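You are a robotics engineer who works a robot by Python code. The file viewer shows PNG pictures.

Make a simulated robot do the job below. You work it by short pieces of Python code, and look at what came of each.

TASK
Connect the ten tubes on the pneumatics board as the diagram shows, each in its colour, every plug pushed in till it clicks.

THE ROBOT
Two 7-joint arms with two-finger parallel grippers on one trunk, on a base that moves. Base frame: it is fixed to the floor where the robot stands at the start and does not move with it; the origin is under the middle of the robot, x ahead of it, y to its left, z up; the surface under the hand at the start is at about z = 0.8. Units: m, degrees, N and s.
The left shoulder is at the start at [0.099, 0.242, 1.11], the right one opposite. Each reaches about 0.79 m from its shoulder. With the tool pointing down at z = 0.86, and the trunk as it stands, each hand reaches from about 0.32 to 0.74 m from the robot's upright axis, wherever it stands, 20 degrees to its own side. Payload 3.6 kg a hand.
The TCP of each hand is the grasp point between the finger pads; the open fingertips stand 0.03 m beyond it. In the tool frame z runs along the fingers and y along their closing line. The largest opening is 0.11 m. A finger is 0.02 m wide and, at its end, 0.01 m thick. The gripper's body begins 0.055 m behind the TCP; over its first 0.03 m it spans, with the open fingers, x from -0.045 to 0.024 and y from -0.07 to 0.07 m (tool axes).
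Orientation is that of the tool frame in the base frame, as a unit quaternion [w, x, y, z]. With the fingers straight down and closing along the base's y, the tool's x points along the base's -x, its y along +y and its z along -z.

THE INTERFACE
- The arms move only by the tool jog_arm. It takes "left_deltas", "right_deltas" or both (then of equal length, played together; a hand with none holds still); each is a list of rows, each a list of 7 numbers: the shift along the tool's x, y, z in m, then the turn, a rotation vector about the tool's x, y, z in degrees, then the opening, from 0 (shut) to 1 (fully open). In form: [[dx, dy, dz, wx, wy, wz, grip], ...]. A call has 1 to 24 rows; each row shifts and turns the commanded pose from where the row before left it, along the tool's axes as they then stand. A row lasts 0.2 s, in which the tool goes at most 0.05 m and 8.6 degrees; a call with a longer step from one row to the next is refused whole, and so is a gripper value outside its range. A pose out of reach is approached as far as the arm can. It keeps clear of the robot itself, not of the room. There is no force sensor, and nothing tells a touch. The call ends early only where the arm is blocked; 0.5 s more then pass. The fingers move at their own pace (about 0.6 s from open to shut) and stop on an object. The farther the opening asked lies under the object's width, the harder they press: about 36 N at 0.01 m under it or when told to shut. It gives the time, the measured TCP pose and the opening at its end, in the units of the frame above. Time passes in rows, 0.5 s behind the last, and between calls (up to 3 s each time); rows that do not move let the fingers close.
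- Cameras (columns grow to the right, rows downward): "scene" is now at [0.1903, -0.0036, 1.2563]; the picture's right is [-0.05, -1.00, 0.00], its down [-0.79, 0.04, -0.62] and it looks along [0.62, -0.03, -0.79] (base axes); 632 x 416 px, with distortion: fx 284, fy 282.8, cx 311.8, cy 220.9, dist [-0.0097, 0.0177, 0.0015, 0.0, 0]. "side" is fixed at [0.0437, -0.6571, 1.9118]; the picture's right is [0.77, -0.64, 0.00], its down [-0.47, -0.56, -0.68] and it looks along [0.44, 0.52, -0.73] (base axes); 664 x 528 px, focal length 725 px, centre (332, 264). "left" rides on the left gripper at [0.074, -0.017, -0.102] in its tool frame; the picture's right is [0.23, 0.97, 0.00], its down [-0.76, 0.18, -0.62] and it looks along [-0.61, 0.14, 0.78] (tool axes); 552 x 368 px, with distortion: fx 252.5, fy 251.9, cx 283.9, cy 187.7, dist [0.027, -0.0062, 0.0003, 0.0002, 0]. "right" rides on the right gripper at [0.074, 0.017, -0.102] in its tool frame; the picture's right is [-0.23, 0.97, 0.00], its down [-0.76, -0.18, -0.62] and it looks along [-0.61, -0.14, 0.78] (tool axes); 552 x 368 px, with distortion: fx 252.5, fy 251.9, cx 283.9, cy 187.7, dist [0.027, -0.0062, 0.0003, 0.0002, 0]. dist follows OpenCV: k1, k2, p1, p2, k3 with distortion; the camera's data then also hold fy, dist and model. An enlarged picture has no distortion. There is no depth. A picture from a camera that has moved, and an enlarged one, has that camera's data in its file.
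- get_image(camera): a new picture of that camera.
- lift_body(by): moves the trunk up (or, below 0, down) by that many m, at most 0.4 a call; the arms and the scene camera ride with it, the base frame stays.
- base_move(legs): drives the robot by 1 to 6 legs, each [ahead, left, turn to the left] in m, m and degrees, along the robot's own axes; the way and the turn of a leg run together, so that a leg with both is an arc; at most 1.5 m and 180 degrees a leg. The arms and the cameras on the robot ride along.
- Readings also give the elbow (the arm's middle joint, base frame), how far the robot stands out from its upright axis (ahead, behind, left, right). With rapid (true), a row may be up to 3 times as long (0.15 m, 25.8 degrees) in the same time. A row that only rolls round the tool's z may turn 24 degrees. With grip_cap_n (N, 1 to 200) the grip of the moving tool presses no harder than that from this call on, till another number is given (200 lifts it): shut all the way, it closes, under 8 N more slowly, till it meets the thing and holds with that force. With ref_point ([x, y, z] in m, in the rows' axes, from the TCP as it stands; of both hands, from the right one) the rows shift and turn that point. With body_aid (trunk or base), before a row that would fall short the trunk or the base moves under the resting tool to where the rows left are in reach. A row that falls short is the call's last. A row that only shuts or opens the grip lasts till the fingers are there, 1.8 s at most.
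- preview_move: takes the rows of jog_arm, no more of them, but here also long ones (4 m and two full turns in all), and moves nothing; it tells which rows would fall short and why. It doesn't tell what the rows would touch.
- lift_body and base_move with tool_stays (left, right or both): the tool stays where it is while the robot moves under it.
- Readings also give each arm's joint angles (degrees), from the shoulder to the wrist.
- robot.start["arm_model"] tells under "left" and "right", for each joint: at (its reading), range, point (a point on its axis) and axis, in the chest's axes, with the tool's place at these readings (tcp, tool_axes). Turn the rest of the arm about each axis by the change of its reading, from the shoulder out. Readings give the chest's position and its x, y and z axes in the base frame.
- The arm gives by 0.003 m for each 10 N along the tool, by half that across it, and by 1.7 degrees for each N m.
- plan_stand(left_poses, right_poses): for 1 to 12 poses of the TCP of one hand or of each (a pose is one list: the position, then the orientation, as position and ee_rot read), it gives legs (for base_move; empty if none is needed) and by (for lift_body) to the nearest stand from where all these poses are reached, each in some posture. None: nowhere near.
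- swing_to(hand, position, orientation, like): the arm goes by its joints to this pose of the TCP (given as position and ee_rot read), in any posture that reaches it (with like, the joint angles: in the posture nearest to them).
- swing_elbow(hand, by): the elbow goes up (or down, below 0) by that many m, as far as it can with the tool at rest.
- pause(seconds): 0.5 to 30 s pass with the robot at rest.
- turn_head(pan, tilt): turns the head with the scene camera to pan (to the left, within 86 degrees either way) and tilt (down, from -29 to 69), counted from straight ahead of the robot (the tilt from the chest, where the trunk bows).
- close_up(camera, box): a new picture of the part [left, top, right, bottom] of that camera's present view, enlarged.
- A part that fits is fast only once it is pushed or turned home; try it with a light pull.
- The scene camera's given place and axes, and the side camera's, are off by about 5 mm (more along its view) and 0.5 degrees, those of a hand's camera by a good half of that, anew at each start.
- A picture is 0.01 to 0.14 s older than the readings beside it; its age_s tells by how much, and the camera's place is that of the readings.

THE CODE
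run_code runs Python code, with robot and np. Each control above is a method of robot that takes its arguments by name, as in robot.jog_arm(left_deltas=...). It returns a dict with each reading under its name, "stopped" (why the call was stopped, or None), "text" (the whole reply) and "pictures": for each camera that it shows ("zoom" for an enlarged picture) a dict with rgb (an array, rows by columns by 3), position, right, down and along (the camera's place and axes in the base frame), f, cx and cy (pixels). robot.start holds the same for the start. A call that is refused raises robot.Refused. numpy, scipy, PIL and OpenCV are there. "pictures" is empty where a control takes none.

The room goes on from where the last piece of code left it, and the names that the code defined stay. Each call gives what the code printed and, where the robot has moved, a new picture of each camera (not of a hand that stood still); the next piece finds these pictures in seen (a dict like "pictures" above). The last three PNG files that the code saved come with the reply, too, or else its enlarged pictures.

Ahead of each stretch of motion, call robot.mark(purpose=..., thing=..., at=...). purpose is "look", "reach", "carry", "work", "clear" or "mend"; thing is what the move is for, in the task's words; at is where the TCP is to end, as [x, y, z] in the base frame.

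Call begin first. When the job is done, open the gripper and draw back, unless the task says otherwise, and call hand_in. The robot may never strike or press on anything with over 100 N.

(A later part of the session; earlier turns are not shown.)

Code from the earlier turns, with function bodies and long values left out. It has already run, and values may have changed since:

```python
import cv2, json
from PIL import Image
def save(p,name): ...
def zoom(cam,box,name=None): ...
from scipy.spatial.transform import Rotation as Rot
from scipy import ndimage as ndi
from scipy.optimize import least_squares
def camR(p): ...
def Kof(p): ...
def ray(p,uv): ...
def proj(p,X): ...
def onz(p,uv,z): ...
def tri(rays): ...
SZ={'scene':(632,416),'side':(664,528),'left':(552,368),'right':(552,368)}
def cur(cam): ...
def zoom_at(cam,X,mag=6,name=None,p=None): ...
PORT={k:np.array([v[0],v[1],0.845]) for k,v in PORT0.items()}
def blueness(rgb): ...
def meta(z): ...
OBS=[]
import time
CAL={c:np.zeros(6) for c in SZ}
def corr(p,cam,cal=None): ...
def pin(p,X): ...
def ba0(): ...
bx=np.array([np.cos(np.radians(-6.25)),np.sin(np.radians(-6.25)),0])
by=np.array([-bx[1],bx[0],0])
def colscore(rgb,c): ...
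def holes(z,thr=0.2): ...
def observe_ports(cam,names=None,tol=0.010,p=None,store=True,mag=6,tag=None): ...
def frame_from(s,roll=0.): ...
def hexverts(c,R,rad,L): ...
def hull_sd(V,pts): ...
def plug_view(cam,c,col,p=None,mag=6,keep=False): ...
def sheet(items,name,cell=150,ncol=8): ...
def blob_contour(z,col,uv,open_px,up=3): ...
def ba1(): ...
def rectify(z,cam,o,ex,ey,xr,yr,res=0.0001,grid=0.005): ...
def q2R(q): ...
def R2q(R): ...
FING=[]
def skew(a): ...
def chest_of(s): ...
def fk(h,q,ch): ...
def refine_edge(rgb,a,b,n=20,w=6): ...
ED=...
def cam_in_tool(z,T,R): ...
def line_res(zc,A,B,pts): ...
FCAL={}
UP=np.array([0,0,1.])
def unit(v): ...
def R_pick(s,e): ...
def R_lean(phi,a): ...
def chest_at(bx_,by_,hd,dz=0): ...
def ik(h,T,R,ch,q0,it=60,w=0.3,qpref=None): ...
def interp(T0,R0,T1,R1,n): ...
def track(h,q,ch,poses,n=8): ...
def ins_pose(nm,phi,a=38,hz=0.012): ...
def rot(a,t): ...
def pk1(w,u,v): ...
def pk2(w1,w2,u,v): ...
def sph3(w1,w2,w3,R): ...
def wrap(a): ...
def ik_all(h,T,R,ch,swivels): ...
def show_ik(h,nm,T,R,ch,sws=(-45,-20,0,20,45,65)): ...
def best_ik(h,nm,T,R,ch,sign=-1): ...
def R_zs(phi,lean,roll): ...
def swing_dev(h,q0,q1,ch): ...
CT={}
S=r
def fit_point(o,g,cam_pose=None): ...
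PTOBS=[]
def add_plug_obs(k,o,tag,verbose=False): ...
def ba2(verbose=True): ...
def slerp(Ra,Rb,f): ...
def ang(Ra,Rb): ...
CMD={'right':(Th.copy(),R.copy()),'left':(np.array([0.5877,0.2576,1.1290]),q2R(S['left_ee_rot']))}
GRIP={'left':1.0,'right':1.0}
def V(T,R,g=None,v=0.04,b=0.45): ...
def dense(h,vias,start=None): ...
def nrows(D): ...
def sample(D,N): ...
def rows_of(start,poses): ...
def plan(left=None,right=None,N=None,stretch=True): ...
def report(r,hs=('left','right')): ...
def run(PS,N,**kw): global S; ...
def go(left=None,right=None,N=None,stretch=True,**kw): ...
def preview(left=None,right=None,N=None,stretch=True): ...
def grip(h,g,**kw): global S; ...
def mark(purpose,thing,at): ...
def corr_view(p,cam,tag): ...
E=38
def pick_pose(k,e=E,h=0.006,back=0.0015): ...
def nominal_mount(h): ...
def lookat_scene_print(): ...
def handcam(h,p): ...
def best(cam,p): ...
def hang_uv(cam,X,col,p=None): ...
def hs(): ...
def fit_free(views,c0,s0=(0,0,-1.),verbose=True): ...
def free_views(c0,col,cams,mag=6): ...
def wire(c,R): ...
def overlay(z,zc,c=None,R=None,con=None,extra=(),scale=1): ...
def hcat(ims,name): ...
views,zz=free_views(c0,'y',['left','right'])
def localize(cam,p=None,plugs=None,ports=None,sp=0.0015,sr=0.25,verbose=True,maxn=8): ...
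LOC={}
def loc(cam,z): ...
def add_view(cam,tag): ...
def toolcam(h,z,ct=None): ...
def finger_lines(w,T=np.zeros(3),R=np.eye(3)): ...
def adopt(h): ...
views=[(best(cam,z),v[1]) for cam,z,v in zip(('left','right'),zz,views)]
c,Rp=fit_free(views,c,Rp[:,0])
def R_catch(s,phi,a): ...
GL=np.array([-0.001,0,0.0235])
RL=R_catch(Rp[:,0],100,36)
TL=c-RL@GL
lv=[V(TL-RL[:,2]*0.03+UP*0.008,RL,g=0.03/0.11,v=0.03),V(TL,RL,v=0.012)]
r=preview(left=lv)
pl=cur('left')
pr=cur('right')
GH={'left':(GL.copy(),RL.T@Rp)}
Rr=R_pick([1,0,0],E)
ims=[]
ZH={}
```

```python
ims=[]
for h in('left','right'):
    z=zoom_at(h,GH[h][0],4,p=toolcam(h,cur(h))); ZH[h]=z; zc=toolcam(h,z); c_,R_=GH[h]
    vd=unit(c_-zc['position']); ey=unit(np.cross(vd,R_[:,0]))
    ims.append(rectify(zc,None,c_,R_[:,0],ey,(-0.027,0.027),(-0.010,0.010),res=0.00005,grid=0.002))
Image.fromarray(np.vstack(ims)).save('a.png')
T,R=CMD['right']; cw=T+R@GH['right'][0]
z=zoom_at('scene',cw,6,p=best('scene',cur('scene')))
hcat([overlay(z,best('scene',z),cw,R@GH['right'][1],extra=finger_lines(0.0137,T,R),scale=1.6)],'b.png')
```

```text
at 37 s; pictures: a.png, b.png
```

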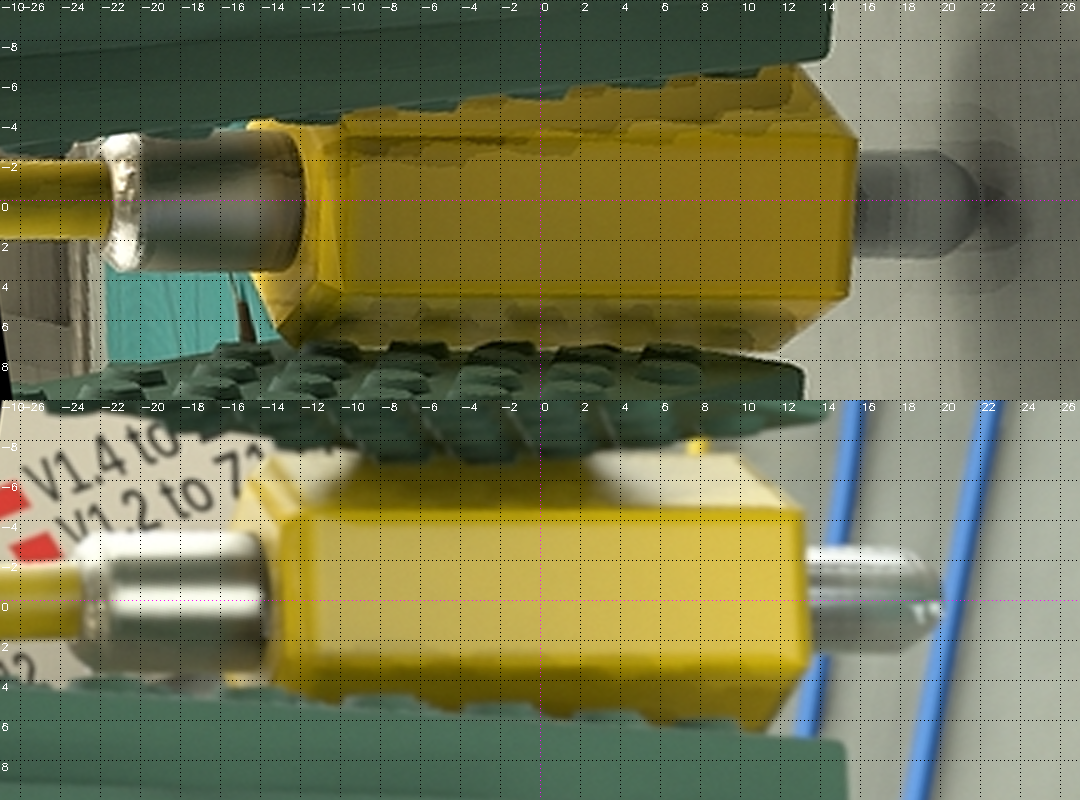

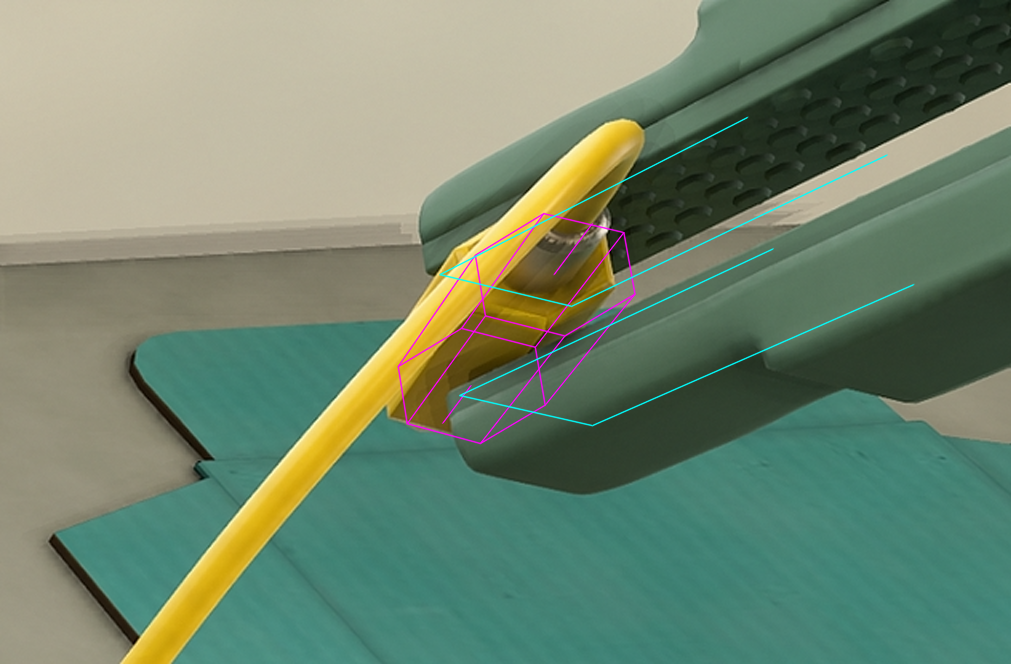

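```python
TIP=0.022
GH['right']=(GH['right'][0]-0.0016*GH['right'][1][:,0],GH['right'][1]); GH['left']=(GH['left'][0]+0.0003*GH['left'][1][:,0],GH['left'][1])
def R_ins(h,phi):
    s=GH[h][1][:,0]; b=unit(np.array([0,0,-1.])+s*s[2]); l=np.array([np.cos(np.radians(phi)),np.sin(np.radians(phi)),0])
    return np.array([-UP,l,np.cross(-UP,l)]).T@np.array([s,b,np.cross(s,b)])
def at_port(h,nm,phi,tip_h):
    """TCP pose with the stem's tip tip_h above the port's mouth"""
    R=R_ins(h,phi); return PORT[nm]+UP*(tip_h+TIP)-R@GH[h][0],R
def hand_pts(h,T,R,w=0.015):
    sg=1 if h=='right' else -1; P=[]
    for y in np.linspace(-0.055,0.055,5):
        for x,z in((-0.03,-0.07),(0.009,-0.07),(-0.015,-0.10),(0.009,-0.10)): P.append((x,y,z,0.016))
    for s_ in(1,-1):
        for z in np.linspace(-0.045,0.022,5): P.append((0,s_*(w/2+0.007),z,0.010))
    P+=[(0,0,-0.135,0.042),(0,0,-0.16,0.042),(0,0,-0.19,0.052),(0.083,0.019*sg,-0.113,0.021),(0.058,0.012*sg,-0.125,0.008)]
    P=np.array(P); return T+P[:,:3]@R.T,P[:,3]
def arm_pts(h,q,ch):
    _,_,pts,_=fk(h,q,ch); P=[pts[3]+(pts[5]-pts[3])*f for f in np.linspace(0,1,8)]+[pts[1]+(pts[3]-pts[1])*f for f in(0.4,0.6,0.8)]
    return np.array(P),np.array([0.055]+[0.045]*7+[0.05]*3)
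DB=np.array([[0.770,0.099,0.80],[0.814,0.513,0.80],[0.918,0.081,1.063]])
def diagram_dist(P,r):
    a=DB[1]-DB[0]; b=DB[2]-DB[0]; b=b-a*(a@b)/(a@a); d=P-DB[0]
    Q=DB[0]+np.clip(d@a/(a@a),0,1)[:,None]*a+np.clip(d@b/(b@b),0,1)[:,None]*b
    return (np.linalg.norm(P-Q,axis=1)-r).min()
def floor_z(P):
    u=(P-PORT['P4'])@bx; v=(P-PORT['P4'])@by; z=np.full(len(P),0.813)
    z[(u>-0.055)&(u<0.23)&(v>-0.09)&(v<0.41)]=0.851; z[u<-0.13]=0
    return z
TUBES={}
def check(PS,N,both=True,verbose=True):
    out=[]
    for i in range(N):
        H={}
        for h in('left','right'):
            T,R=(PS[h][i][:2] if h in PS else CMD[h]); w=(PS[h][i][2] if h in PS else GRIP[h])*0.11
            H[h]=hand_pts(h,T,R,max(w,0.014))+(T+R@(GH[h][0]-GH[h][1][:,0]*0.022),)
        dd=(np.linalg.norm(H['left'][0][:,None]-H['right'][0][None],axis=2)-H['left'][1][:,None]-H['right'][1][None]).min()
        row=[dd,np.linalg.norm(H['left'][2]-H['right'][2])]
        for h in('left','right'):
            P,r,_=H[h]; tb=min([(np.linalg.norm(P[:,None]-C[None],axis=2)-r[:,None]-0.002).min() for C in TUBES.values()]+[1])
            row+=[(P[:,2]-r-floor_z(P)).min(),diagram_dist(P,r),tb]
        out.append(row)
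    out=np.array(out)*1000
    if verbose:
        print('hands apart min %.0f | ferrules apart max %.0f end %.0f | left: over things %.0f diagram %.0f tubes %.0f | right: over things %.0f diagram %.0f tubes %.0f'%(out[:,0].min(),out[:,1].max(),out[-1,1],*out[:,2:].min(0)))
    return out
TRh,RRh=at_port('right','S3.2',235,0.012); TLh,RLh=at_port('left','V1.12',120,0.012)
T0l,R0l=CMD['left']; T0,R0=CMD['right']; print(ang(R0,RRh),ang(R0l,RLh))
lv=[V(T0l+[0,0.02,0.07],slerp(R0l,RLh,0.4),v=0.025),V([0.55,0.10,0.97],RLh),V(TLh+UP*0.04,RLh),V(TLh,RLh,v=0.02)]
rv=[V([0.53,-0.19,1.08],slerp(R0,RRh,0.2),v=0.025),V([0.64,-0.02,1.02],slerp(R0,RRh,0.8)),V(TRh+UP*0.04,RRh),V(TRh,RRh,v=0.02)]
PS,N=plan(lv,rv); print(np.round(check(PS,N)).astype(int)); preview(lv,rv)
```

```text
36.6190050302361 24.055684947328
hands apart min 68 | ferrules apart max 245 end 117 | left: over things 8 diagram 167 tubes 1000 | right: over things 23 diagram 81 tubes 1000
[[ 158  245    8  308 1000  246  461 1000]
 [ 130  218   31  313 1000  239  436 1000]
 [ 105  193   52  314 1000  231  408 1000]
 [  90  175   68  306 1000  222  376 1000]
 [  82  160   81  295 1000  212  341 1000]
 [  80  148   92  284 1000  202  304 1000]
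 [  83  139  102  275 1000  192  268 1000]
 [  75  132  111  257 1000  179  232 1000]
 [  70  127  118  242 1000  164  197 1000]
 [  68  123   83  229 1000  147  164 1000]
 [  69  120   78  214 1000  128  135 1000]
 [  72  118   68  197 1000   71  112 1000]
 [  75  117   53  182 1000   52   96 1000]
 [  75  117   34  171 1000   33   85 1000]
 [  75  117   24  167 1000   23   81 1000]]
rows 15 every row is in reach
at 37 s; pictures: scene, side
```

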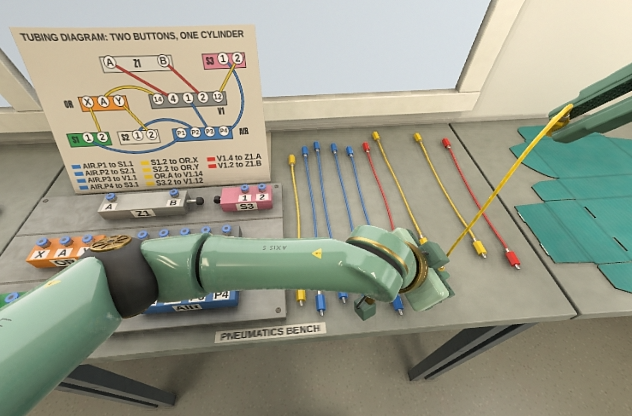

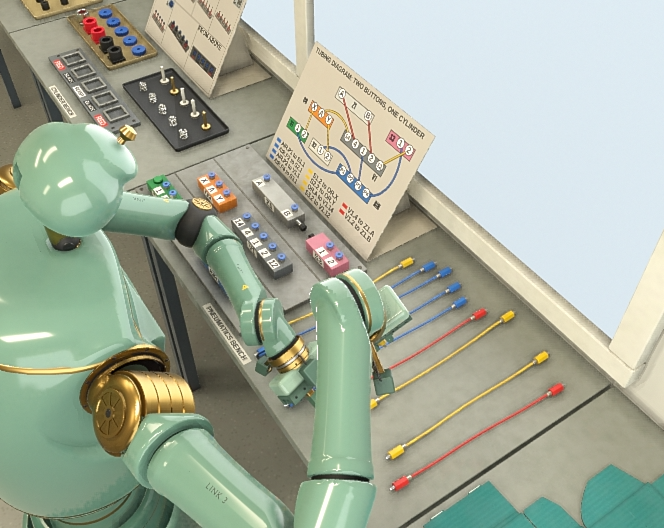

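```python
mark('carry','yellow tube to S3.2 and V1.12',TRh)
run(PS,N)
```

```text
rows 15 t 40.6
left: at [0.6042, 0.199, 0.902] off [-1.5  0.5 -0.7] mm 0.19 deg w 0.0136 q [ 77  52 -70 123  88 -74  36] elbow [0.4398, 0.5609, 1.0221]
right: at [0.6958, 0.0986, 0.8991] off [ 1.6  0.3 -2.2] mm 0.31 deg w 0.012 q [ 108   18 -108   87   99  -42   22] elbow [0.4689, -0.2286, 1.1271]
at 41 s; pictures: scene, right, left, side
```

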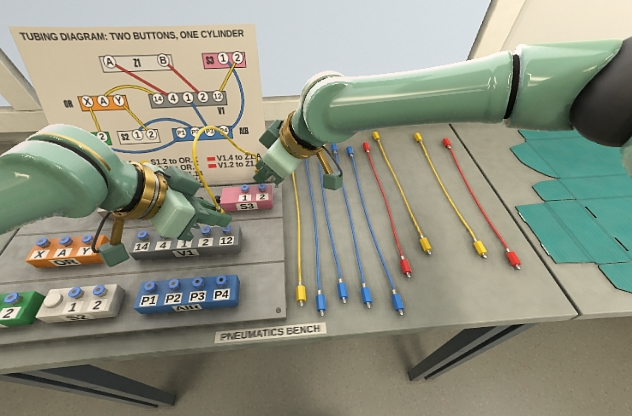

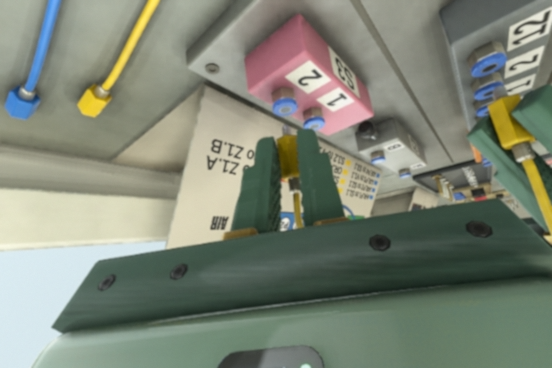

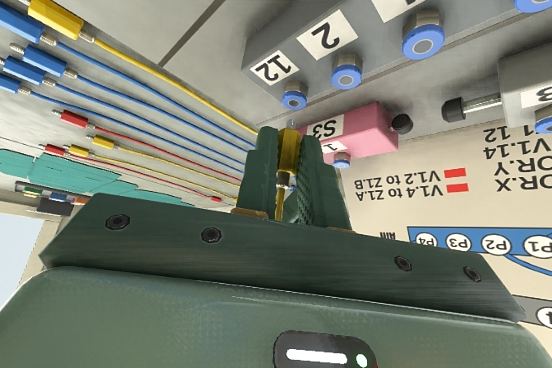

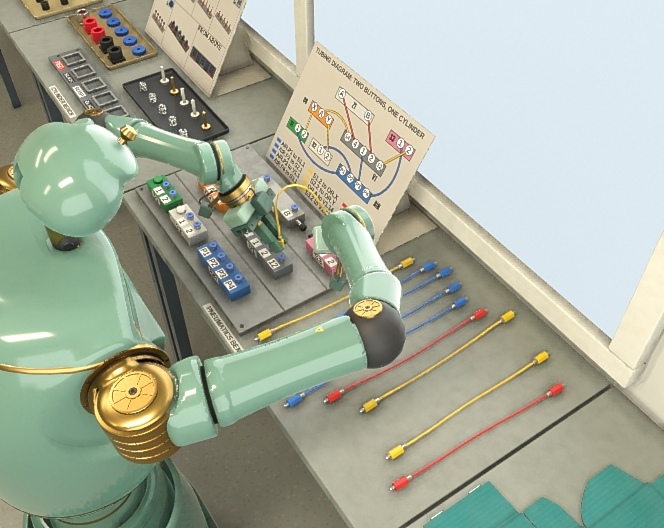

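```python
for h in('left','right'): localize(h,maxn=4); adopt(h)
localize('scene',maxn=4); localize('side',maxn=3)
def held(h):
    T,R=CMD[h]; return T+R@GH[h][0],R@GH[h][1]
def port_lines(nm,r=0.00415):
    a=np.linspace(0,2*np.pi,25); P=PORT[nm]+np.c_[np.cos(a),np.sin(a),0*a]*r
    return list(zip(P[:-1],P[1:]))+[(PORT[nm],PORT[nm]+UP*0.006)]
Pn={c:cur(c) for c in SZ}
def shots(h,nm,cams=('left','right','scene','side'),name=None,off=-0.006):
    c_,R_=held(h); ims=[]; out={}
    for cam in cams:
        pc=loc(cam,Pn[cam]); X=c_+UP*off; d=(X-pc['position'])@pc['along']; u=proj(pc,X); W,H=SZ[cam]
        if d<0.03 or not(0<u[0]<W and 0<u[1]<H): continue
        mag=float(np.clip(H/(0.066*pc['f']/d),2,6)); z=zoom_at(cam,X,mag,p=pc); out[cam]=z
        zc=loc(cam,z); u=pin(zc,X)[0]; hh=0.034*z['f']/d; sc=230/hh
        raw=cv2.resize(z['rgb'],None,fx=sc,fy=sc,interpolation=cv2.INTER_CUBIC); ov=overlay(z,zc,c_,R_,extra=port_lines(nm),scale=sc)
        cr=lambda im:cv2.getRectSubPix(im,(330,460),(float(u[0]*sc),float(u[1]*sc)))
        ims.append(np.vstack([cr(raw),cr(ov)]))
    if name: hcat(ims,name)
    return out
ZR=shots('right','S3.2',name='a.png'); ZL=shots('left','V1.12',name='b.png')
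```

```text
left seen [(1, 'N'), (2, 'N'), (3, 'N'), (5, 'N'), 'V1.1', 'V1.2', 'V1.12', 'S3.1'] rms 2.25 
   true-cmd mm [-0.5  0.1 -0.7] deg [ 0.2  -0.08  0.07]
right seen [(0, 'F'), (1, 'F'), 'S3.2', 'V1.12'] rms 0.23 
   true-cmd mm [ 1.7 -0.1 -2.3] deg [-0.32 -0.04 -0.04]
scene seen [(1, 'N'), (0, 'N'), (2, 'N'), (3, 'N'), 'P4', 'P3', 'P2', 'P1', 'V1.2', 'S2.2', 'S2.1', 'V1.14'] [-0.3  0.  -0. ] [ 0.    0.01 -0.02]
side seen [(9, 'N'), (7, 'N'), (6, 'N'), 'P4', 'P3', 'V1.12', 'P2', 'P1', 'S2.2'] [ 0.1  0.  -0.1] [-0. -0.  0.]
at 41 s; pictures: a.png, b.png
```

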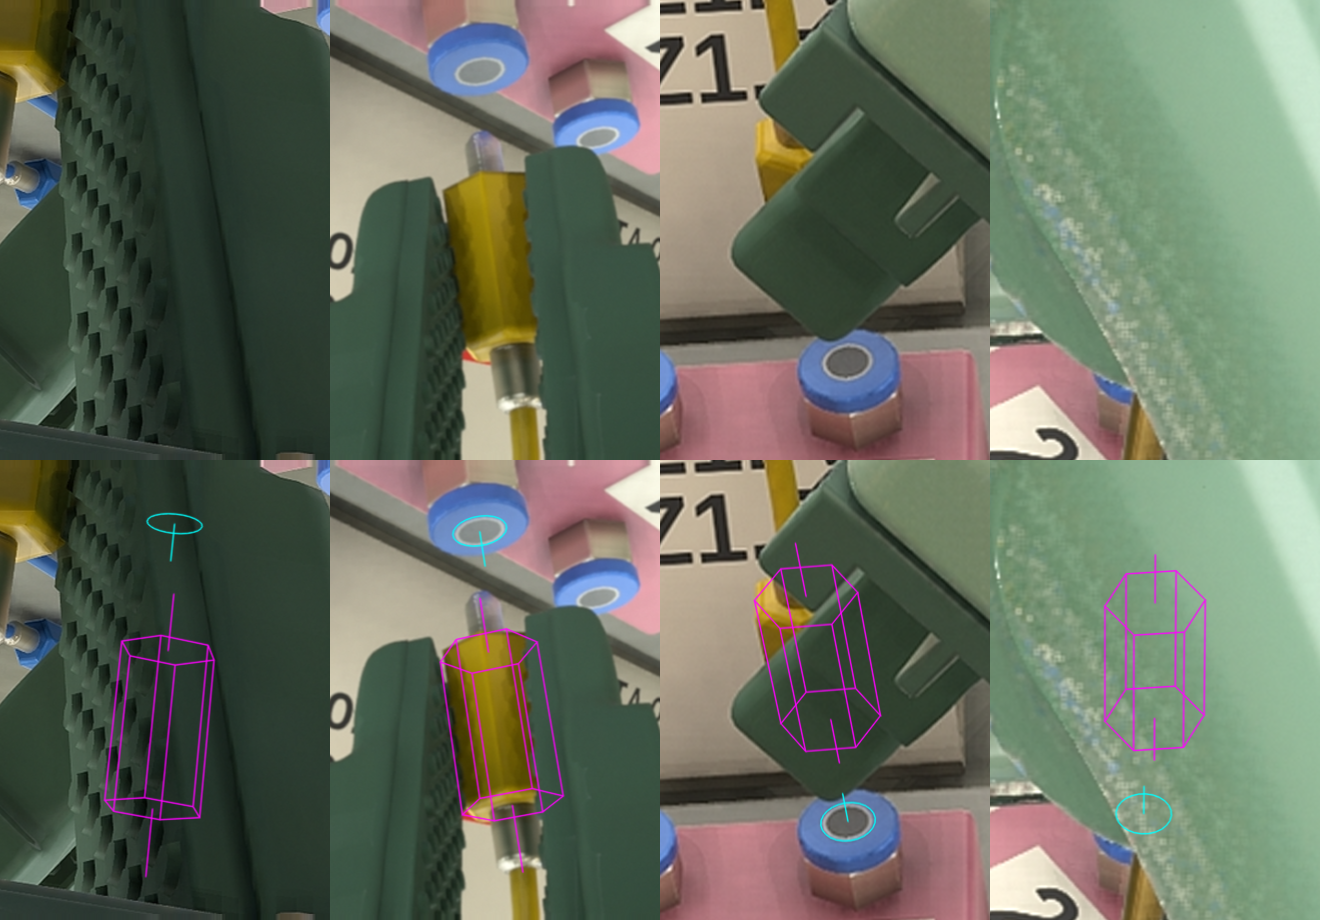

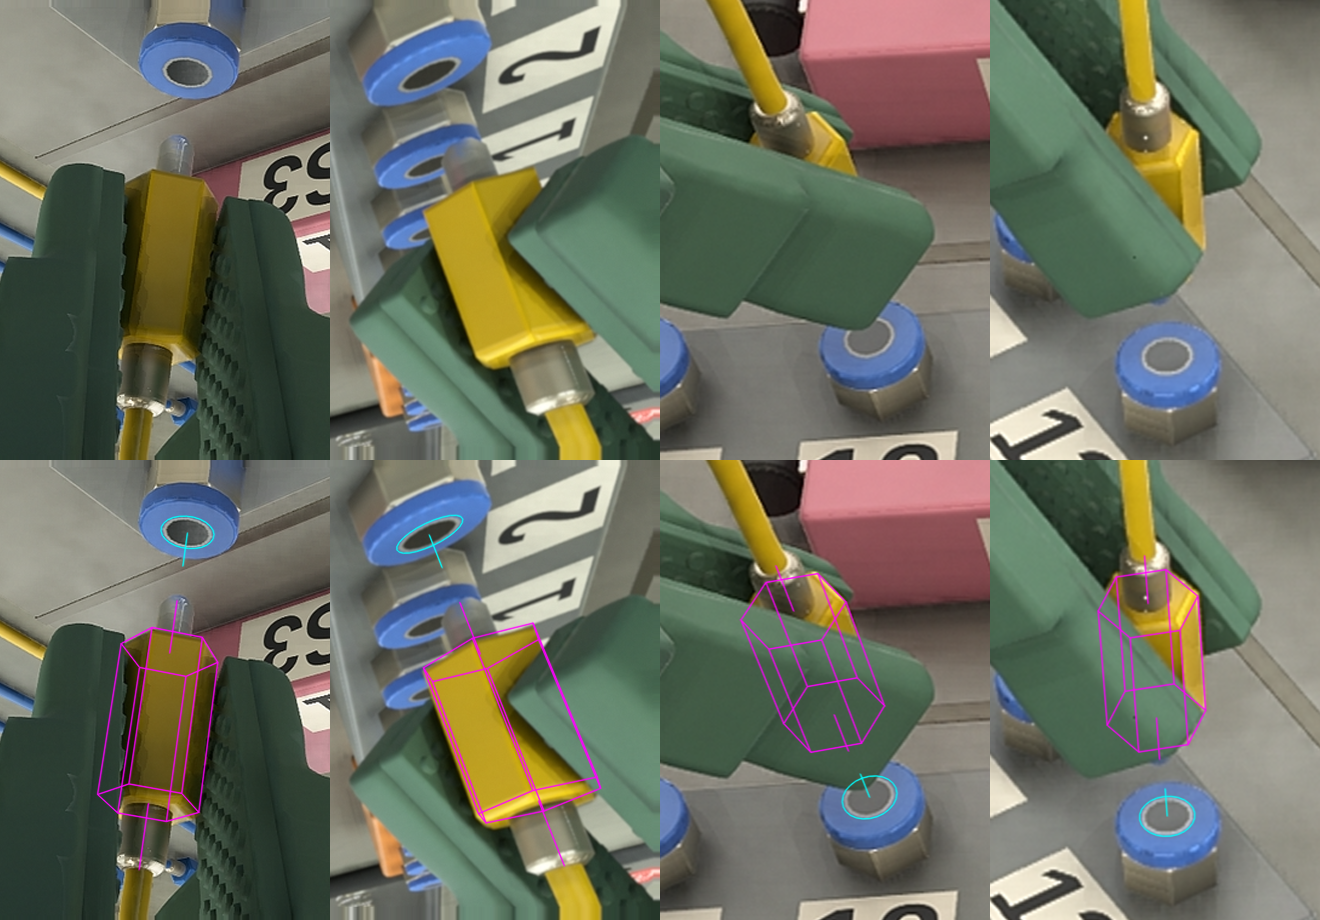

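```python
def boxes_world():
    B=[]
    for h in('left','right'):
        T,R=CMD[h]; w=S[h+'_width']/2
        for sg in(1,-1):
            B.append((T,R,np.array([-.0103,min(sg*(w-.0002),sg*(w+.0105)),0.008]),np.array([.0103,max(sg*(w-.0002),sg*(w+.0105)),0.0303])))
            B.append((T,R,np.array([-.0108,min(sg*(w-.0002),sg*(w+.0155)),-.055]),np.array([.0108,max(sg*(w-.0002),sg*(w+.0155)),0.012])))
        B.append((T,R,np.array([-.045,-.07,-.12]),np.array([.024,.07,-.055])))
    return B
def blocked(o,P,B):
    out=np.zeros(len(P),bool)
    for T,R,lo,hi in B:
        a=R.T@(o-T); d=(P-T)@R-a; L=np.linalg.norm(d,axis=1)
        t1=(lo-a)/(d+1e-12); t2=(hi-a)/(d+1e-12); tn=np.minimum(t1,t2).max(1); tf=np.maximum(t1,t2).min(1)
        out|=(tn<tf)&(tn<1-0.0003/L)&(tf>0)
    return out
RV=0.0074
def plug_edges(oc):
    """edge samples (point, tangent, weight) in the plug's frame seen from oc"""
    a=np.arange(7)*np.pi/3; C=np.c_[np.cos(a),np.sin(a)]*RV; Nf=np.c_[np.cos(a+np.pi/6),np.sin(a+np.pi/6)][:6]
    ff=Nf@oc[1:]>RV*0.866; P=[];Tn=[];W=[]
    def add(p,q,w,sp=0.0008):
        p=np.array(p);q=np.array(q); n=max(2,int(np.linalg.norm(q-p)/sp))
        for f in np.linspace(0.12,0.88,n): P.append(p+(q-p)*f); Tn.append(unit(q-p)); W.append(w)
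    for i in range(6):
        n=int(ff[i])+int(ff[i-1])
        if n: add([-.012,*C[i]],[.012,*C[i]],1 if n==1 else 0.25,0.0013)
        for sx in(1,-1):
            n=int(ff[i])+int(oc[0]*sx>0.012)
            if n: add([sx*.012,*C[i]],[sx*.012,*C[i+1]],1 if n==1 else 0.25)
    u=unit(oc[1:]); v=np.array([-u[1],u[0]])
    for sg in(1,-1):
        add([.012,*(v*sg*.00255)],[.0198,*(v*sg*.00255)],1,0.0006); add([.0198,*(v*sg*.0025)],[.0218,*(v*sg*.001)],0.6,0.0006)
        add([-.012,*(v*sg*.00355)],[-.0212,*(v*sg*.00355)],1,0.0006); add([-.0225,*(v*sg*.002)],[-.027,*(v*sg*.002)],0.6)
    for s_,r_,ok in((-.012,.00355,oc[0]<-.012),(.012,.00255,oc[0]>.012),(-.022,.002,oc[0]<-.022)):
        if ok:
            for t in np.linspace(-1,1,7): P.append(np.r_[s_,r_*(u*np.cos(t)+v*np.sin(t))]); Tn.append(np.r_[0,-u*np.sin(t)+v*np.cos(t)]); W.append(0.8)
    P=np.array(P);Tn=np.array(Tn);W=np.array(W)
    d=oc-P; d/=np.linalg.norm(d,axis=1)[:,None]; Q=P[:,None]+d[:,None]*np.arange(0.0008,0.03,0.0005)[None,:,None]
    rr=np.linalg.norm(Q[...,1:],axis=2); s_=Q[...,0]
    ins=((np.abs(s_)<.0119)&((Q[...,1:]@Nf.T).max(2)<RV*0.866-.0001))|((s_>0)&(s_<.021)&(rr<.0024))|((s_<0)&(s_>-.022)&(rr<.0034))|((s_<0)&(rr<.0019))
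    k=~ins.any(1); return P[k],Tn[k],W[k]
def prep(zc):
    a=np.sqrt(zc['rgb'].astype(float)); ch_=np.dstack([a.mean(2),(a[...,0]-a[...,2])*0.9,(a[...,0]-a[...,1])*0.9])
    return ch_
def grads(ch_,sig): return ndi.gaussian_filter(ch_,(sig,sig,0),order=(0,1,0))*sig,ndi.gaussian_filter(ch_,(sig,sig,0),order=(1,0,0))*sig
def edge_g(G,uv,nn):
    m=(uv-0.5).astype(np.float32); sh=m.shape[:-1]; mx=m[...,0].reshape(len(m),-1); my=m[...,1].reshape(len(m),-1)
    gx=cv2.remap(G[0],mx,my,cv2.INTER_LINEAR).reshape(*sh,3); gy=cv2.remap(G[1],mx,my,cv2.INTER_LINEAR).reshape(*sh,3)
    return np.linalg.norm(gx*nn[...,:1]+gy*nn[...,1:],axis=-1)
def fit_held(h,zcs,sig=(0.0015,0.0003,0.0015,0.7,4,),rolls=None,verbose=True,g0=None):
    """seat of the plug in hand h from pictures zcs (located cameras with rgb)"""
    T,R=CMD[h]; c0,R0=g0 or GH[h]; B=boxes_world()
    s=R0[:,0]; al=np.arctan2(s[0],s[2]); Rb=np.array([[np.sin(al),0,np.cos(al)],[0,1,0],[-np.cos(al),0,np.sin(al)]]).T
    roll0=np.arctan2(Rb[:,2]@R0[:,1],Rb[:,1]@R0[:,1]); c0=c0*[1,0,1]
    def pose(x): return c0+Rb@x[:3],Rb@Rot.from_euler('zyx',[x[3],x[4],0]).as_matrix()@Rot.from_euler('x',x[5]).as_matrix()
    VW=[]
    for zc in zcs:
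        ppm=zc['f']/((T+R@c0-zc['position'])@zc['along'])/1000; ch_=prep(zc).astype(np.float32)
        VW.append((zc,ppm,grads(ch_,max(1.0,0.12*ppm))))
    sg=np.array([sig[0],sig[1],sig[2],np.radians(sig[3]),np.radians(sig[4])]); results=[]
    for ro in (np.radians(rolls) if rolls is not None else [roll0]):
        x=np.r_[np.zeros(5),ro,np.zeros(2*len(VW))]
        for win in(1.6,1.2,0.8,0.6,0.4,0.3):
            c,Rp=pose(x); cw=T+R@c; Rw=R@Rp; M=[]; sc=0
            for j,(zc,ppm,G) in enumerate(VW):
                P,Tn,W=plug_edges(Rw.T@(zc['position']-cw)); Pw=cw+P@Rw.T; k=~blocked(zc['position'],Pw,B)
                P,Tn,W,Pw=P[k],Tn[k],W[k],Pw[k]
                if len(P)<3: M.append(None); continue
                uv=pin(zc,Pw)+x[6+2*j:8+2*j]*ppm; t2=pin(zc,Pw+Tn@Rw.T*1e-4)-pin(zc,Pw); t2/=np.linalg.norm(t2,axis=1)[:,None]; nn=np.c_[-t2[:,1],t2[:,0]]
                ts=np.linspace(-win,win,33); g=edge_g(G,uv[:,None]+nn[:,None]*ts[None,:,None]*ppm,np.repeat(nn[:,None],33,1))
                pk=np.zeros_like(g,bool); pk[:,1:-1]=(g[:,1:-1]>=g[:,:-2])&(g[:,1:-1]>=g[:,2:])
                q=np.tanh(g/0.6)*np.exp(-0.5*(ts/win)**2)*pk; jj=q.argmax(1); w=W*q.max(1); sc+=w.sum()
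                M.append((P,uv+nn*ts[jj][:,None]*ppm,nn,np.sqrt(w)))
            def res(x):
                c,Rp=pose(x); r=[]
                for j,((zc,ppm,G),m) in enumerate(zip(VW,M)):
                    if m is not None: r.append(((pin(zc,T+(c+m[0]@Rp.T)@R.T)+x[6+2*j:8+2*j]*ppm-m[1])*m[2]).sum(1)/ppm/max(0.25,win*0.4)*m[3])
                off=np.concatenate([x[6+2*j:8+2*j]/(0.03 if zc.get('own') else 0.4) for j,(zc,_,_) in enumerate(VW)])
                return np.concatenate(r+[x[:5]/sg,off])
            x=least_squares(res,x,x_scale=np.r_[[.001]*3,[.02]*3,[1.]*(2*len(VW))],loss='soft_l1',max_nfev=12).x
        results.append((sc,x,[0 if m is None else len(m[0]) for m in M]))
    sc,x,n=max(results,key=lambda a:a[0]); c,Rp=pose(x)
    if verbose: print(h,'seat',np.round(c*1000,2),'alpha %.1f yaw %.1f roll %.0f'%(np.degrees(np.arctan2(Rp[0,0],Rp[2,0])),np.degrees(x[3]),np.degrees(x[5])),'shift s,y,n',np.round(x[:3]*1000,2),'scores',[round(a[0]) for a in results],n,'view offs',np.round(x[6:],2))
    return c,Rp
def located(Zs,h,cams): return [dict(loc(c,Zs[c]),own=(c==h)) for c in cams if c in Zs]
t=time.time()
gl=fit_held('left',located(ZL,'left',['left'])); gl=fit_held('left',located(ZL,'left',['left','right'])); gl=fit_held('left',located(ZL,'left',['left','right','scene','side']))
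gr=fit_held('right',located(ZR,'right',['right']),rolls=[15,30,45]); gr=fit_held('right',located(ZR,'right',['right','scene']),rolls=[15,30,45]); print(time.time()-t)
GH['left']=gl; GH['right']=gr
ZR=shots('right','S3.2',cams=('right','scene'),name='a.png')
```

```text
left seat [ 0.01 -0.18 21.35] alpha 32.8 yaw 0.7 roll 58 shift s,y,n [-1.45 -0.18 -2.08] scores [69] [134] view offs [-0.  0.]
left seat [-0.85  0.1  23.17] alpha 36.8 yaw 0.1 roll 57 shift s,y,n [-0.48  0.1  -0.32] scores [166] [134, 170] view offs [ 0.    0.   -0.38  0.08]
left seat [-0.96  0.06 23.31] alpha 36.1 yaw -0.1 roll 57 shift s,y,n [-0.43  0.06 -0.14] scores [230] [134, 172, 12, 106] view offs [ 0.   -0.   -0.31  0.16  0.05  0.13 -0.02 -0.33]
right seat [-5.48  0.08 26.43] alpha 36.8 yaw 0.0 roll 32 shift s,y,n [0.09 0.08 0.19] scores [46, 57, 57] [108] view offs [ 0. -0.]
right seat [-5.48  0.08 26.43] alpha 36.8 yaw 0.0 roll 32 shift s,y,n [0.09 0.08 0.19] scores [46, 57, 57] [108, 0] view offs [ 0. -0.  0.  0.]
2.358410596847534
at 41 s; pictures: a.png
```

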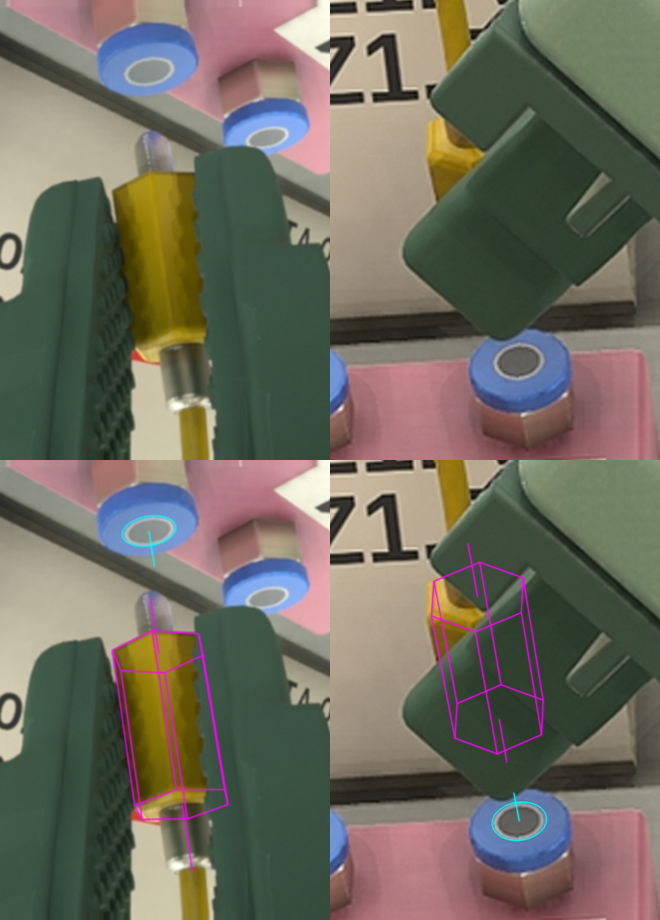

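```python
_bw=boxes_world
def boxes_world():
    B=_bw(); return [b for b in B if b[2][0]>-0.04]
def greenmask(rgb):
    a=ndi.gaussian_filter(rgb.astype(float),(1,1,0)); return (a[...,1]>a[...,0]*1.12+2)&(a[...,1]>a[...,2]*1.03)
_bl=blocked
def fit_held(h,zcs,sig=(0.0015,0.0003,0.0015,0.7,3,),rolls=None,verbose=True,g0=None):
    T,R=CMD[h]; c0,R0=g0 or GH[h]; B=boxes_world()
    s=R0[:,0]; al=np.arctan2(s[0],s[2]); Rb=np.array([[np.sin(al),0,np.cos(al)],[0,1,0],[-np.cos(al),0,np.sin(al)]]).T
    roll0=np.arctan2(Rb[:,2]@R0[:,1],Rb[:,1]@R0[:,1]); c0=c0*[1,0,1]
    def pose(x): return c0+Rb@x[:3],Rb@Rot.from_euler('zyx',[x[3],x[4],0]).as_matrix()@Rot.from_euler('x',x[5]).as_matrix()
    VW=[]
    for zc in zcs:
        ppm=zc['f']/((T+R@c0-zc['position'])@zc['along'])/1000; ch_=prep(zc).astype(np.float32)
        VW.append((zc,ppm,grads(ch_,max(1.0,0.12*ppm)),greenmask(zc['rgb'])))
    sg=np.array([sig[0],sig[1],sig[2],np.radians(sig[3]),np.radians(sig[4])]); results=[]
    for ro in (np.radians(rolls) if rolls is not None else [roll0]):
        x=np.r_[np.zeros(5),ro,np.zeros(2*len(VW))]
        for win in(2.2,1.6,1.2,0.8,0.6,0.4,0.3):
            c,Rp=pose(x); cw=T+R@c; Rw=R@Rp; M=[]; sc=0
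            for j,(zc,ppm,G,gm) in enumerate(VW):
                P,Tn,W=plug_edges(Rw.T@(zc['position']-cw)); Pw=cw+P@Rw.T; k=~blocked(zc['position'],Pw,B)
                P,Tn,W,Pw=P[k],Tn[k],W[k],Pw[k]
                if len(P)<3: M.append(None); continue
                uv=pin(zc,Pw)+x[6+2*j:8+2*j]*ppm; t2=pin(zc,Pw+Tn@Rw.T*1e-4)-pin(zc,Pw); t2/=np.linalg.norm(t2,axis=1)[:,None]; nn=np.c_[-t2[:,1],t2[:,0]]
                ts=np.linspace(-win,win,41); U=uv[:,None]+nn[:,None]*ts[None,:,None]*ppm; g=edge_g(G,U,np.repeat(nn[:,None],41,1))
                pk=np.zeros_like(g,bool); pk[:,1:-1]=(g[:,1:-1]>=g[:,:-2])&(g[:,1:-1]>=g[:,2:])
                # the plug's own side of an edge may not be finger green
                inw=np.sign(((pin(zc,cw+np.clip(P[:,:1],-0.03,0.03)*0.9*Rw[:,0])-pin(zc,Pw))*nn).sum(1)+1e-9)
                Ui=np.round(U+(inw[:,None]*nn*0.5*ppm)[:,None]).astype(int)
                pk&=~gm[np.clip(Ui[...,1],0,gm.shape[0]-1),np.clip(Ui[...,0],0,gm.shape[1]-1)]
                q=np.tanh(g/0.6)*np.exp(-0.5*(ts/win)**2)*pk; jj=q.argmax(1); w=W*q.max(1); sc+=w.sum()
                M.append((P,uv+nn*ts[jj][:,None]*ppm,nn,np.sqrt(w)))
            def res(x):
                c,Rp=pose(x); r=[]
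                for j,((zc,ppm,G,gm),m) in enumerate(zip(VW,M)):
                    if m is not None: r.append(((pin(zc,T+(c+m[0]@Rp.T)@R.T)+x[6+2*j:8+2*j]*ppm-m[1])*m[2]).sum(1)/ppm/max(0.25,win*0.4)*m[3]*(0.5 if zc.get('own') else 1))
                off=np.concatenate([x[6+2*j:8+2*j]/(0.03 if v[0].get('own') else 0.3) for j,v in enumerate(VW)])
                return np.concatenate(r+[x[:5]/sg,off])
            x=least_squares(res,x,x_scale=np.r_[[.001]*3,[.02]*3,[1.]*(2*len(VW))],loss='soft_l1',max_nfev=12).x
        results.append((sc,x,[0 if m is None else int((m[3]>0.3).sum()) for m in M]))
    sc,x,n=max(results,key=lambda a:a[0]); c,Rp=pose(x)
    if verbose: print(h,'seat',np.round(c*1000,2),'alpha %.1f yaw %.1f roll %.0f'%(np.degrees(np.arctan2(Rp[0,0],Rp[2,0])),np.degrees(x[3]),np.degrees(x[5])),'shift s,y,n',np.round(x[:3]*1000,2),'scores',[round(a[0]) for a in results],n,'view offs',np.round(x[6:],2))
    return c,Rp
gl=fit_held('left',located(ZL,'left',['left'])); gl=fit_held('left',located(ZL,'left',['left','right','scene','side']))
gr=fit_held('right',located(ZR,'right',['right','scene']))
GH['left']=gl; GH['right']=gr
ZR=shots('right','S3.2',cams=('right','scene'),name='a.png')
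for h,nm in(('left','V1.12'),('right','S3.2')):
    c_,R_=held(h); print(h,'tip - port mm',(c_+R_[:,0]*TIP-PORT[nm])*1000,'axis',R_[:,0])
```

```text
left seat [-0.6  -0.01 22.48] alpha 34.9 yaw 0.3 roll 58 shift s,y,n [-0.46 -0.01 -0.78] scores [67] [124] view offs [0. 0.]
left seat [-1.    0.05 23.3 ] alpha 35.6 yaw -0.4 roll 56 shift s,y,n [-0.03  0.05  0.02] scores [263] [113, 140, 59, 85] view offs [ 0.   -0.   -0.31  0.11 -0.03 -0.1   0.02 -0.21]
right seat [-5.88  0.02 27.12] alpha 36.9 yaw 0.1 roll 31 shift s,y,n [0.31 0.02 0.73] scores [82] [93, 35] view offs [-0.   -0.   -0.1  -0.05]
left tip - port mm [-0.4961  0.2013 11.7529] axis [-0.0013 -0.006  -1.    ]
right tip - port mm [2.3968 0.8043 9.2311] axis [ 0.0094  0.0111 -0.9999]
at 41 s; pictures: a.png
```

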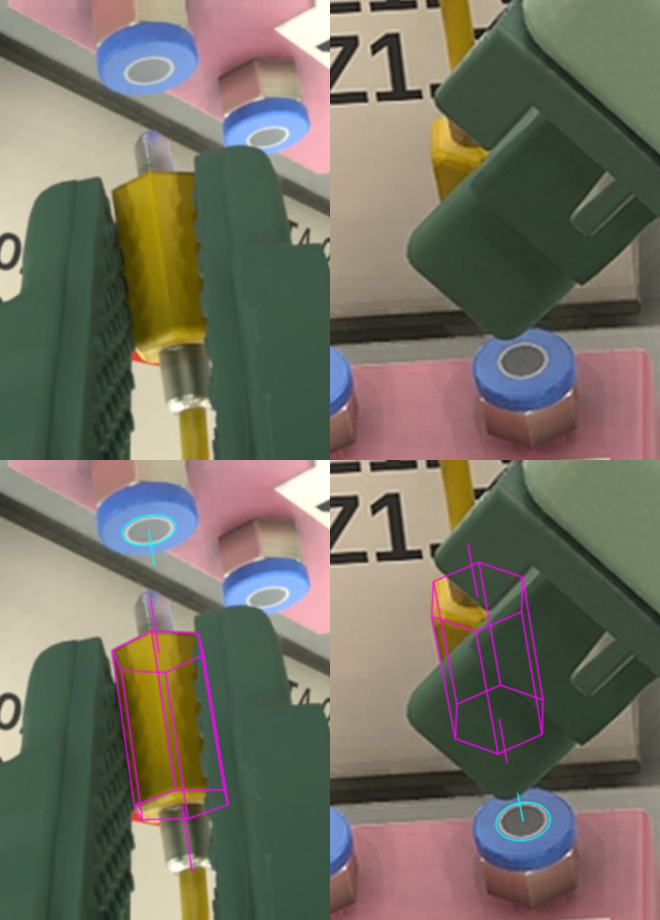

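```python
def tip_state(h,nm):
    c_,R_=held(h); return (c_+R_[:,0]*TIP-PORT[nm])*1000
T1,R1=at_port('right','S3.2',235,0.003); T2,_=at_port('right','S3.2',235,-0.005)
mark('work','yellow plug into S3.2',T2)
go(right=[V(T1,R1,v=0.005,b=0.2),V(T2,R1,v=0.004)])
def look(h,nm,cams=None,name='a.png',fit=True,maxn=3):
    global Pn
    L=localize(h,maxn=maxn); Pn={c:cur(c) for c in SZ}
    return L
L=localize('right',maxn=3); Pn={c:cur(c) for c in SZ}
Tc=CMD['right']; CMD['right']=(L['T'],L['R']); LOC['right']['d']=np.zeros(6)
ZR=shots('right','S3.2',cams=('right','scene'),name='a.png'); g=fit_held('right',located(ZR,'right',['right','scene'])); print(tip_state('right','S3.2'))
CMD['right']=Tc
```

```text
rows 5 t 41.8
right: at [0.6931, 0.0994, 0.8891] off [-0.8  1.6  4. ] mm 0.37 deg w 0.012 q [ 107   18 -108   86   99  -42   22] elbow [0.4711, -0.2262, 1.1223]
right seen [(0, 'F'), (1, 'F'), 'V1.12'] rms 0.23 
   true-cmd mm [0.3 0.  2.8] deg [-0.02 -0.13  0.25]
right seat [-6.09 -0.06 27.53] alpha 37.7 yaw 0.1 roll 32 shift s,y,n [ 0.2  -0.06  0.42] scores [78] [101, 33] view offs [-0.   -0.   -0.11 -0.06]
[ 0.2984  0.0396 -2.1324]
at 42 s; pictures: scene, right, side, a.png
```

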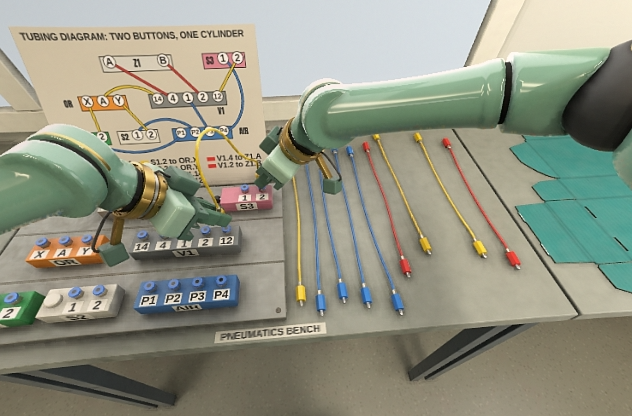

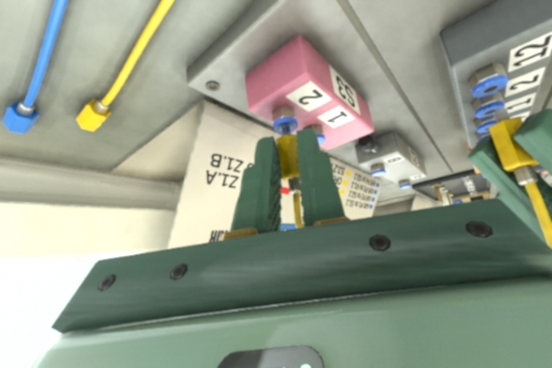

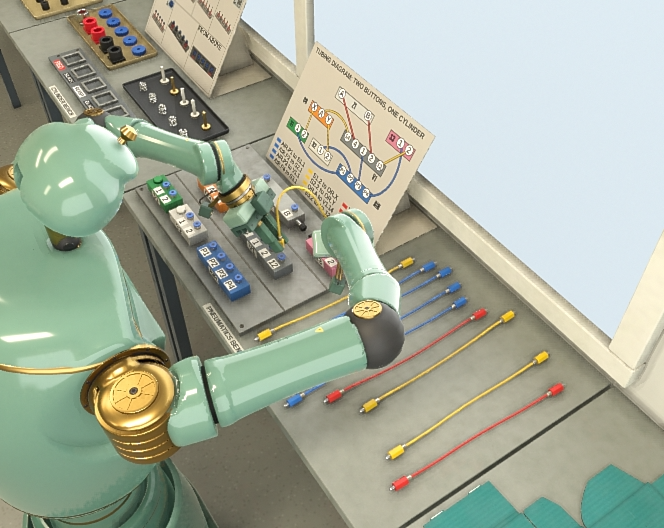

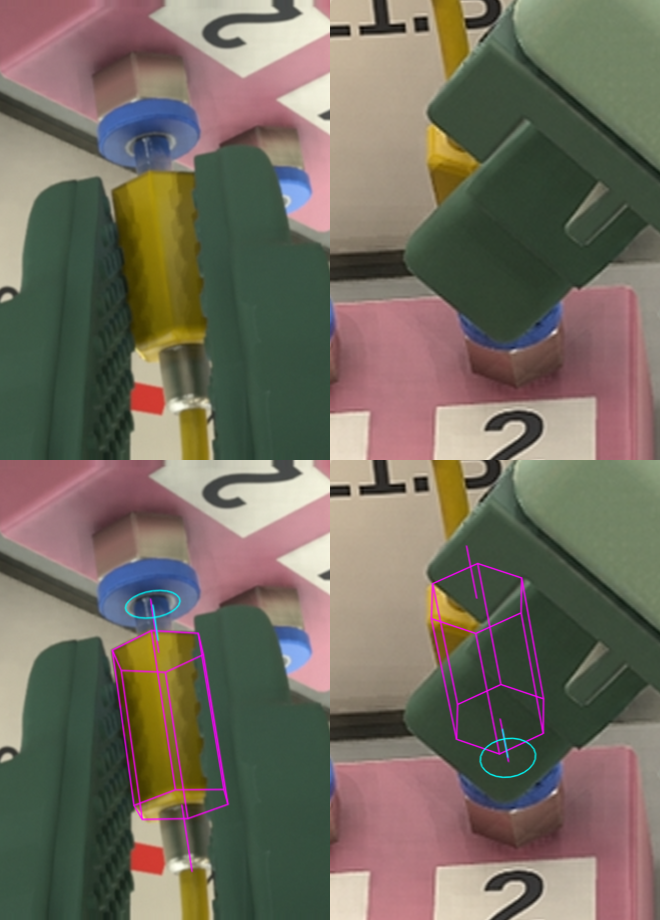

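```python
def shift(h,d,n=2,**kw):
    T,R=CMD[h]; return go(**{h:[V(T+np.array(d),R,v=0.05)]},N=n,**kw)
def probe(h,nm,cams,name='a.png',maxn=3,fit=True):
    """true pose of hand and plug against the port, leaving the command as it is"""
    global Pn
    L=localize(h,maxn=maxn,sp=0.003); Pn={c:cur(c) for c in SZ}
    Tc=CMD[h]; Gc=GH[h]; CMD[h]=(L['T'],L['R']); LOC[h]['d']=np.zeros(6)
    try:
        Zs=shots(h,nm,cams=cams,name=name)
        if fit: GH[h]=fit_held(h,located(Zs,h,cams))
        st=tip_state(h,nm); print('   tip - port mm',np.round(st,1),'axis',np.round(held(h)[1][:,0],3))
    finally: CMD[h]=Tc; GH[h]=Gc
    return st,(L['T']-Tc[0])*1000
shift('right',[0,0,-0.004],2)
probe('right','S3.2',('right','scene'))
```

```text
rows 2 t 42.5
right: at [0.6938, 0.099, 0.8862] off [-0.1  1.2  5.1] mm 0.54 deg w 0.012 q [ 106   18 -108   86   98  -42   22] elbow [0.4705, -0.2263, 1.1192]
right seen [(0, 'F'), (1, 'F'), 'V1.12'] rms 0.15 
   true-cmd mm [ 0.4 -0.2  4.8] deg [ 0.01 -0.17  0.31]
right seat [-6.27 -0.05 27.85] alpha 37.5 yaw 0.1 roll 31 shift s,y,n [ 0.35 -0.05  0.76] scores [81] [99, 31] view offs [-0.   -0.   -0.21  0.02]
   tip - port mm [ 0.9  0.2 -4.5] axis [-0.002 -0.008 -1.   ]
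at 43 s; pictures: scene, side, a.png
```

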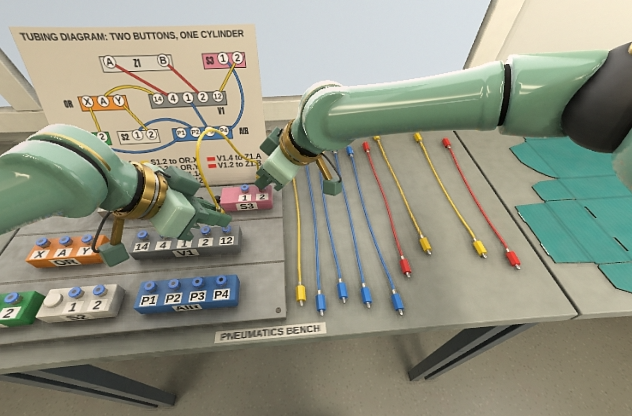

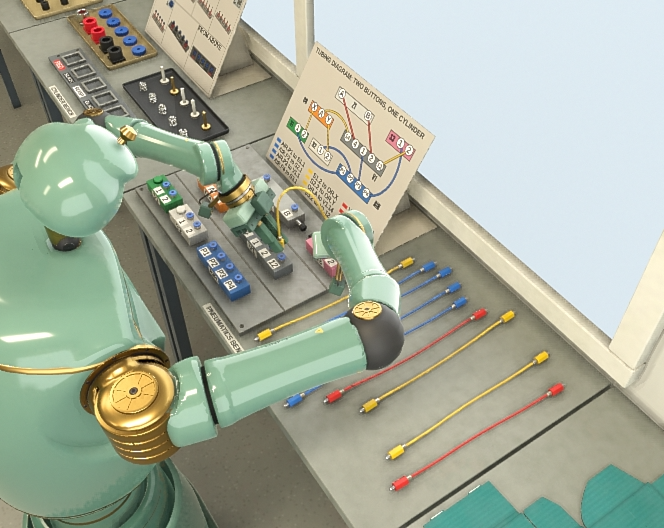

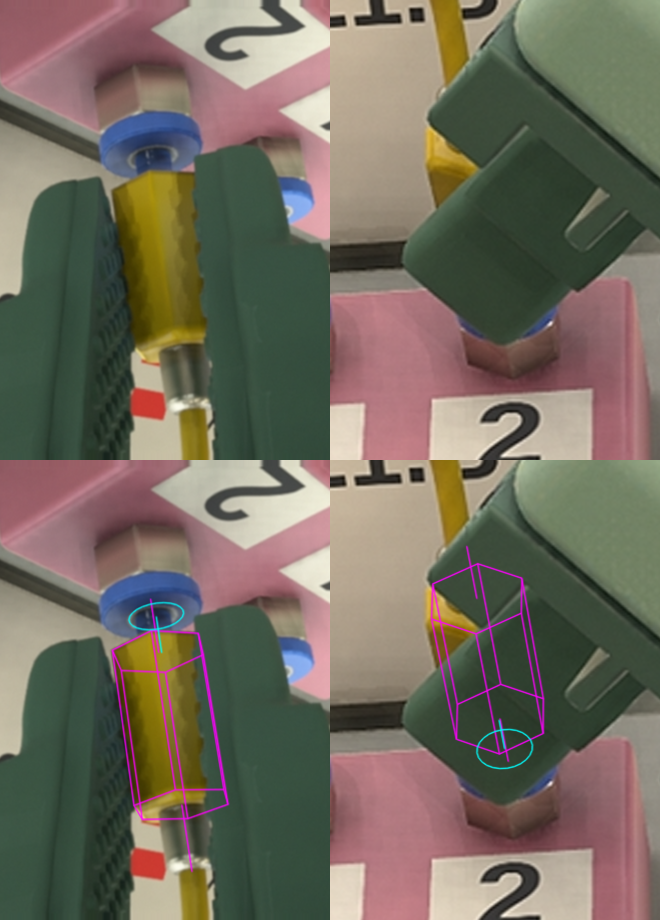

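```python
shift('right',[0,0,-0.004],2)
probe('right','S3.2',('right','scene'))
```

```text
rows 2 t 43.2
right: at [0.6941, 0.0986, 0.8858] off [0.2 0.8 8.7] mm 0.83 deg w 0.012 q [ 106   18 -108   86   98  -42   22] elbow [0.4699, -0.2264, 1.1156]
right seen [(0, 'F'), (1, 'F'), 'V1.12', 'V1.2'] rms 0.25 
   true-cmd mm [-0.2 -0.   7.2] deg [ 0.26 -0.59  0.07]
right seat [-6.01 -0.01 27.5 ] alpha 37.7 yaw 0.2 roll 31 shift s,y,n [ 0.22 -0.01  0.34] scores [75] [93, 33] view offs [-0.    0.   -0.09  0.08]
   tip - port mm [ 0.2  0.2 -5.8] axis [ 0.002 -0.007 -1.   ]
at 43 s; pictures: scene, side, a.png
```

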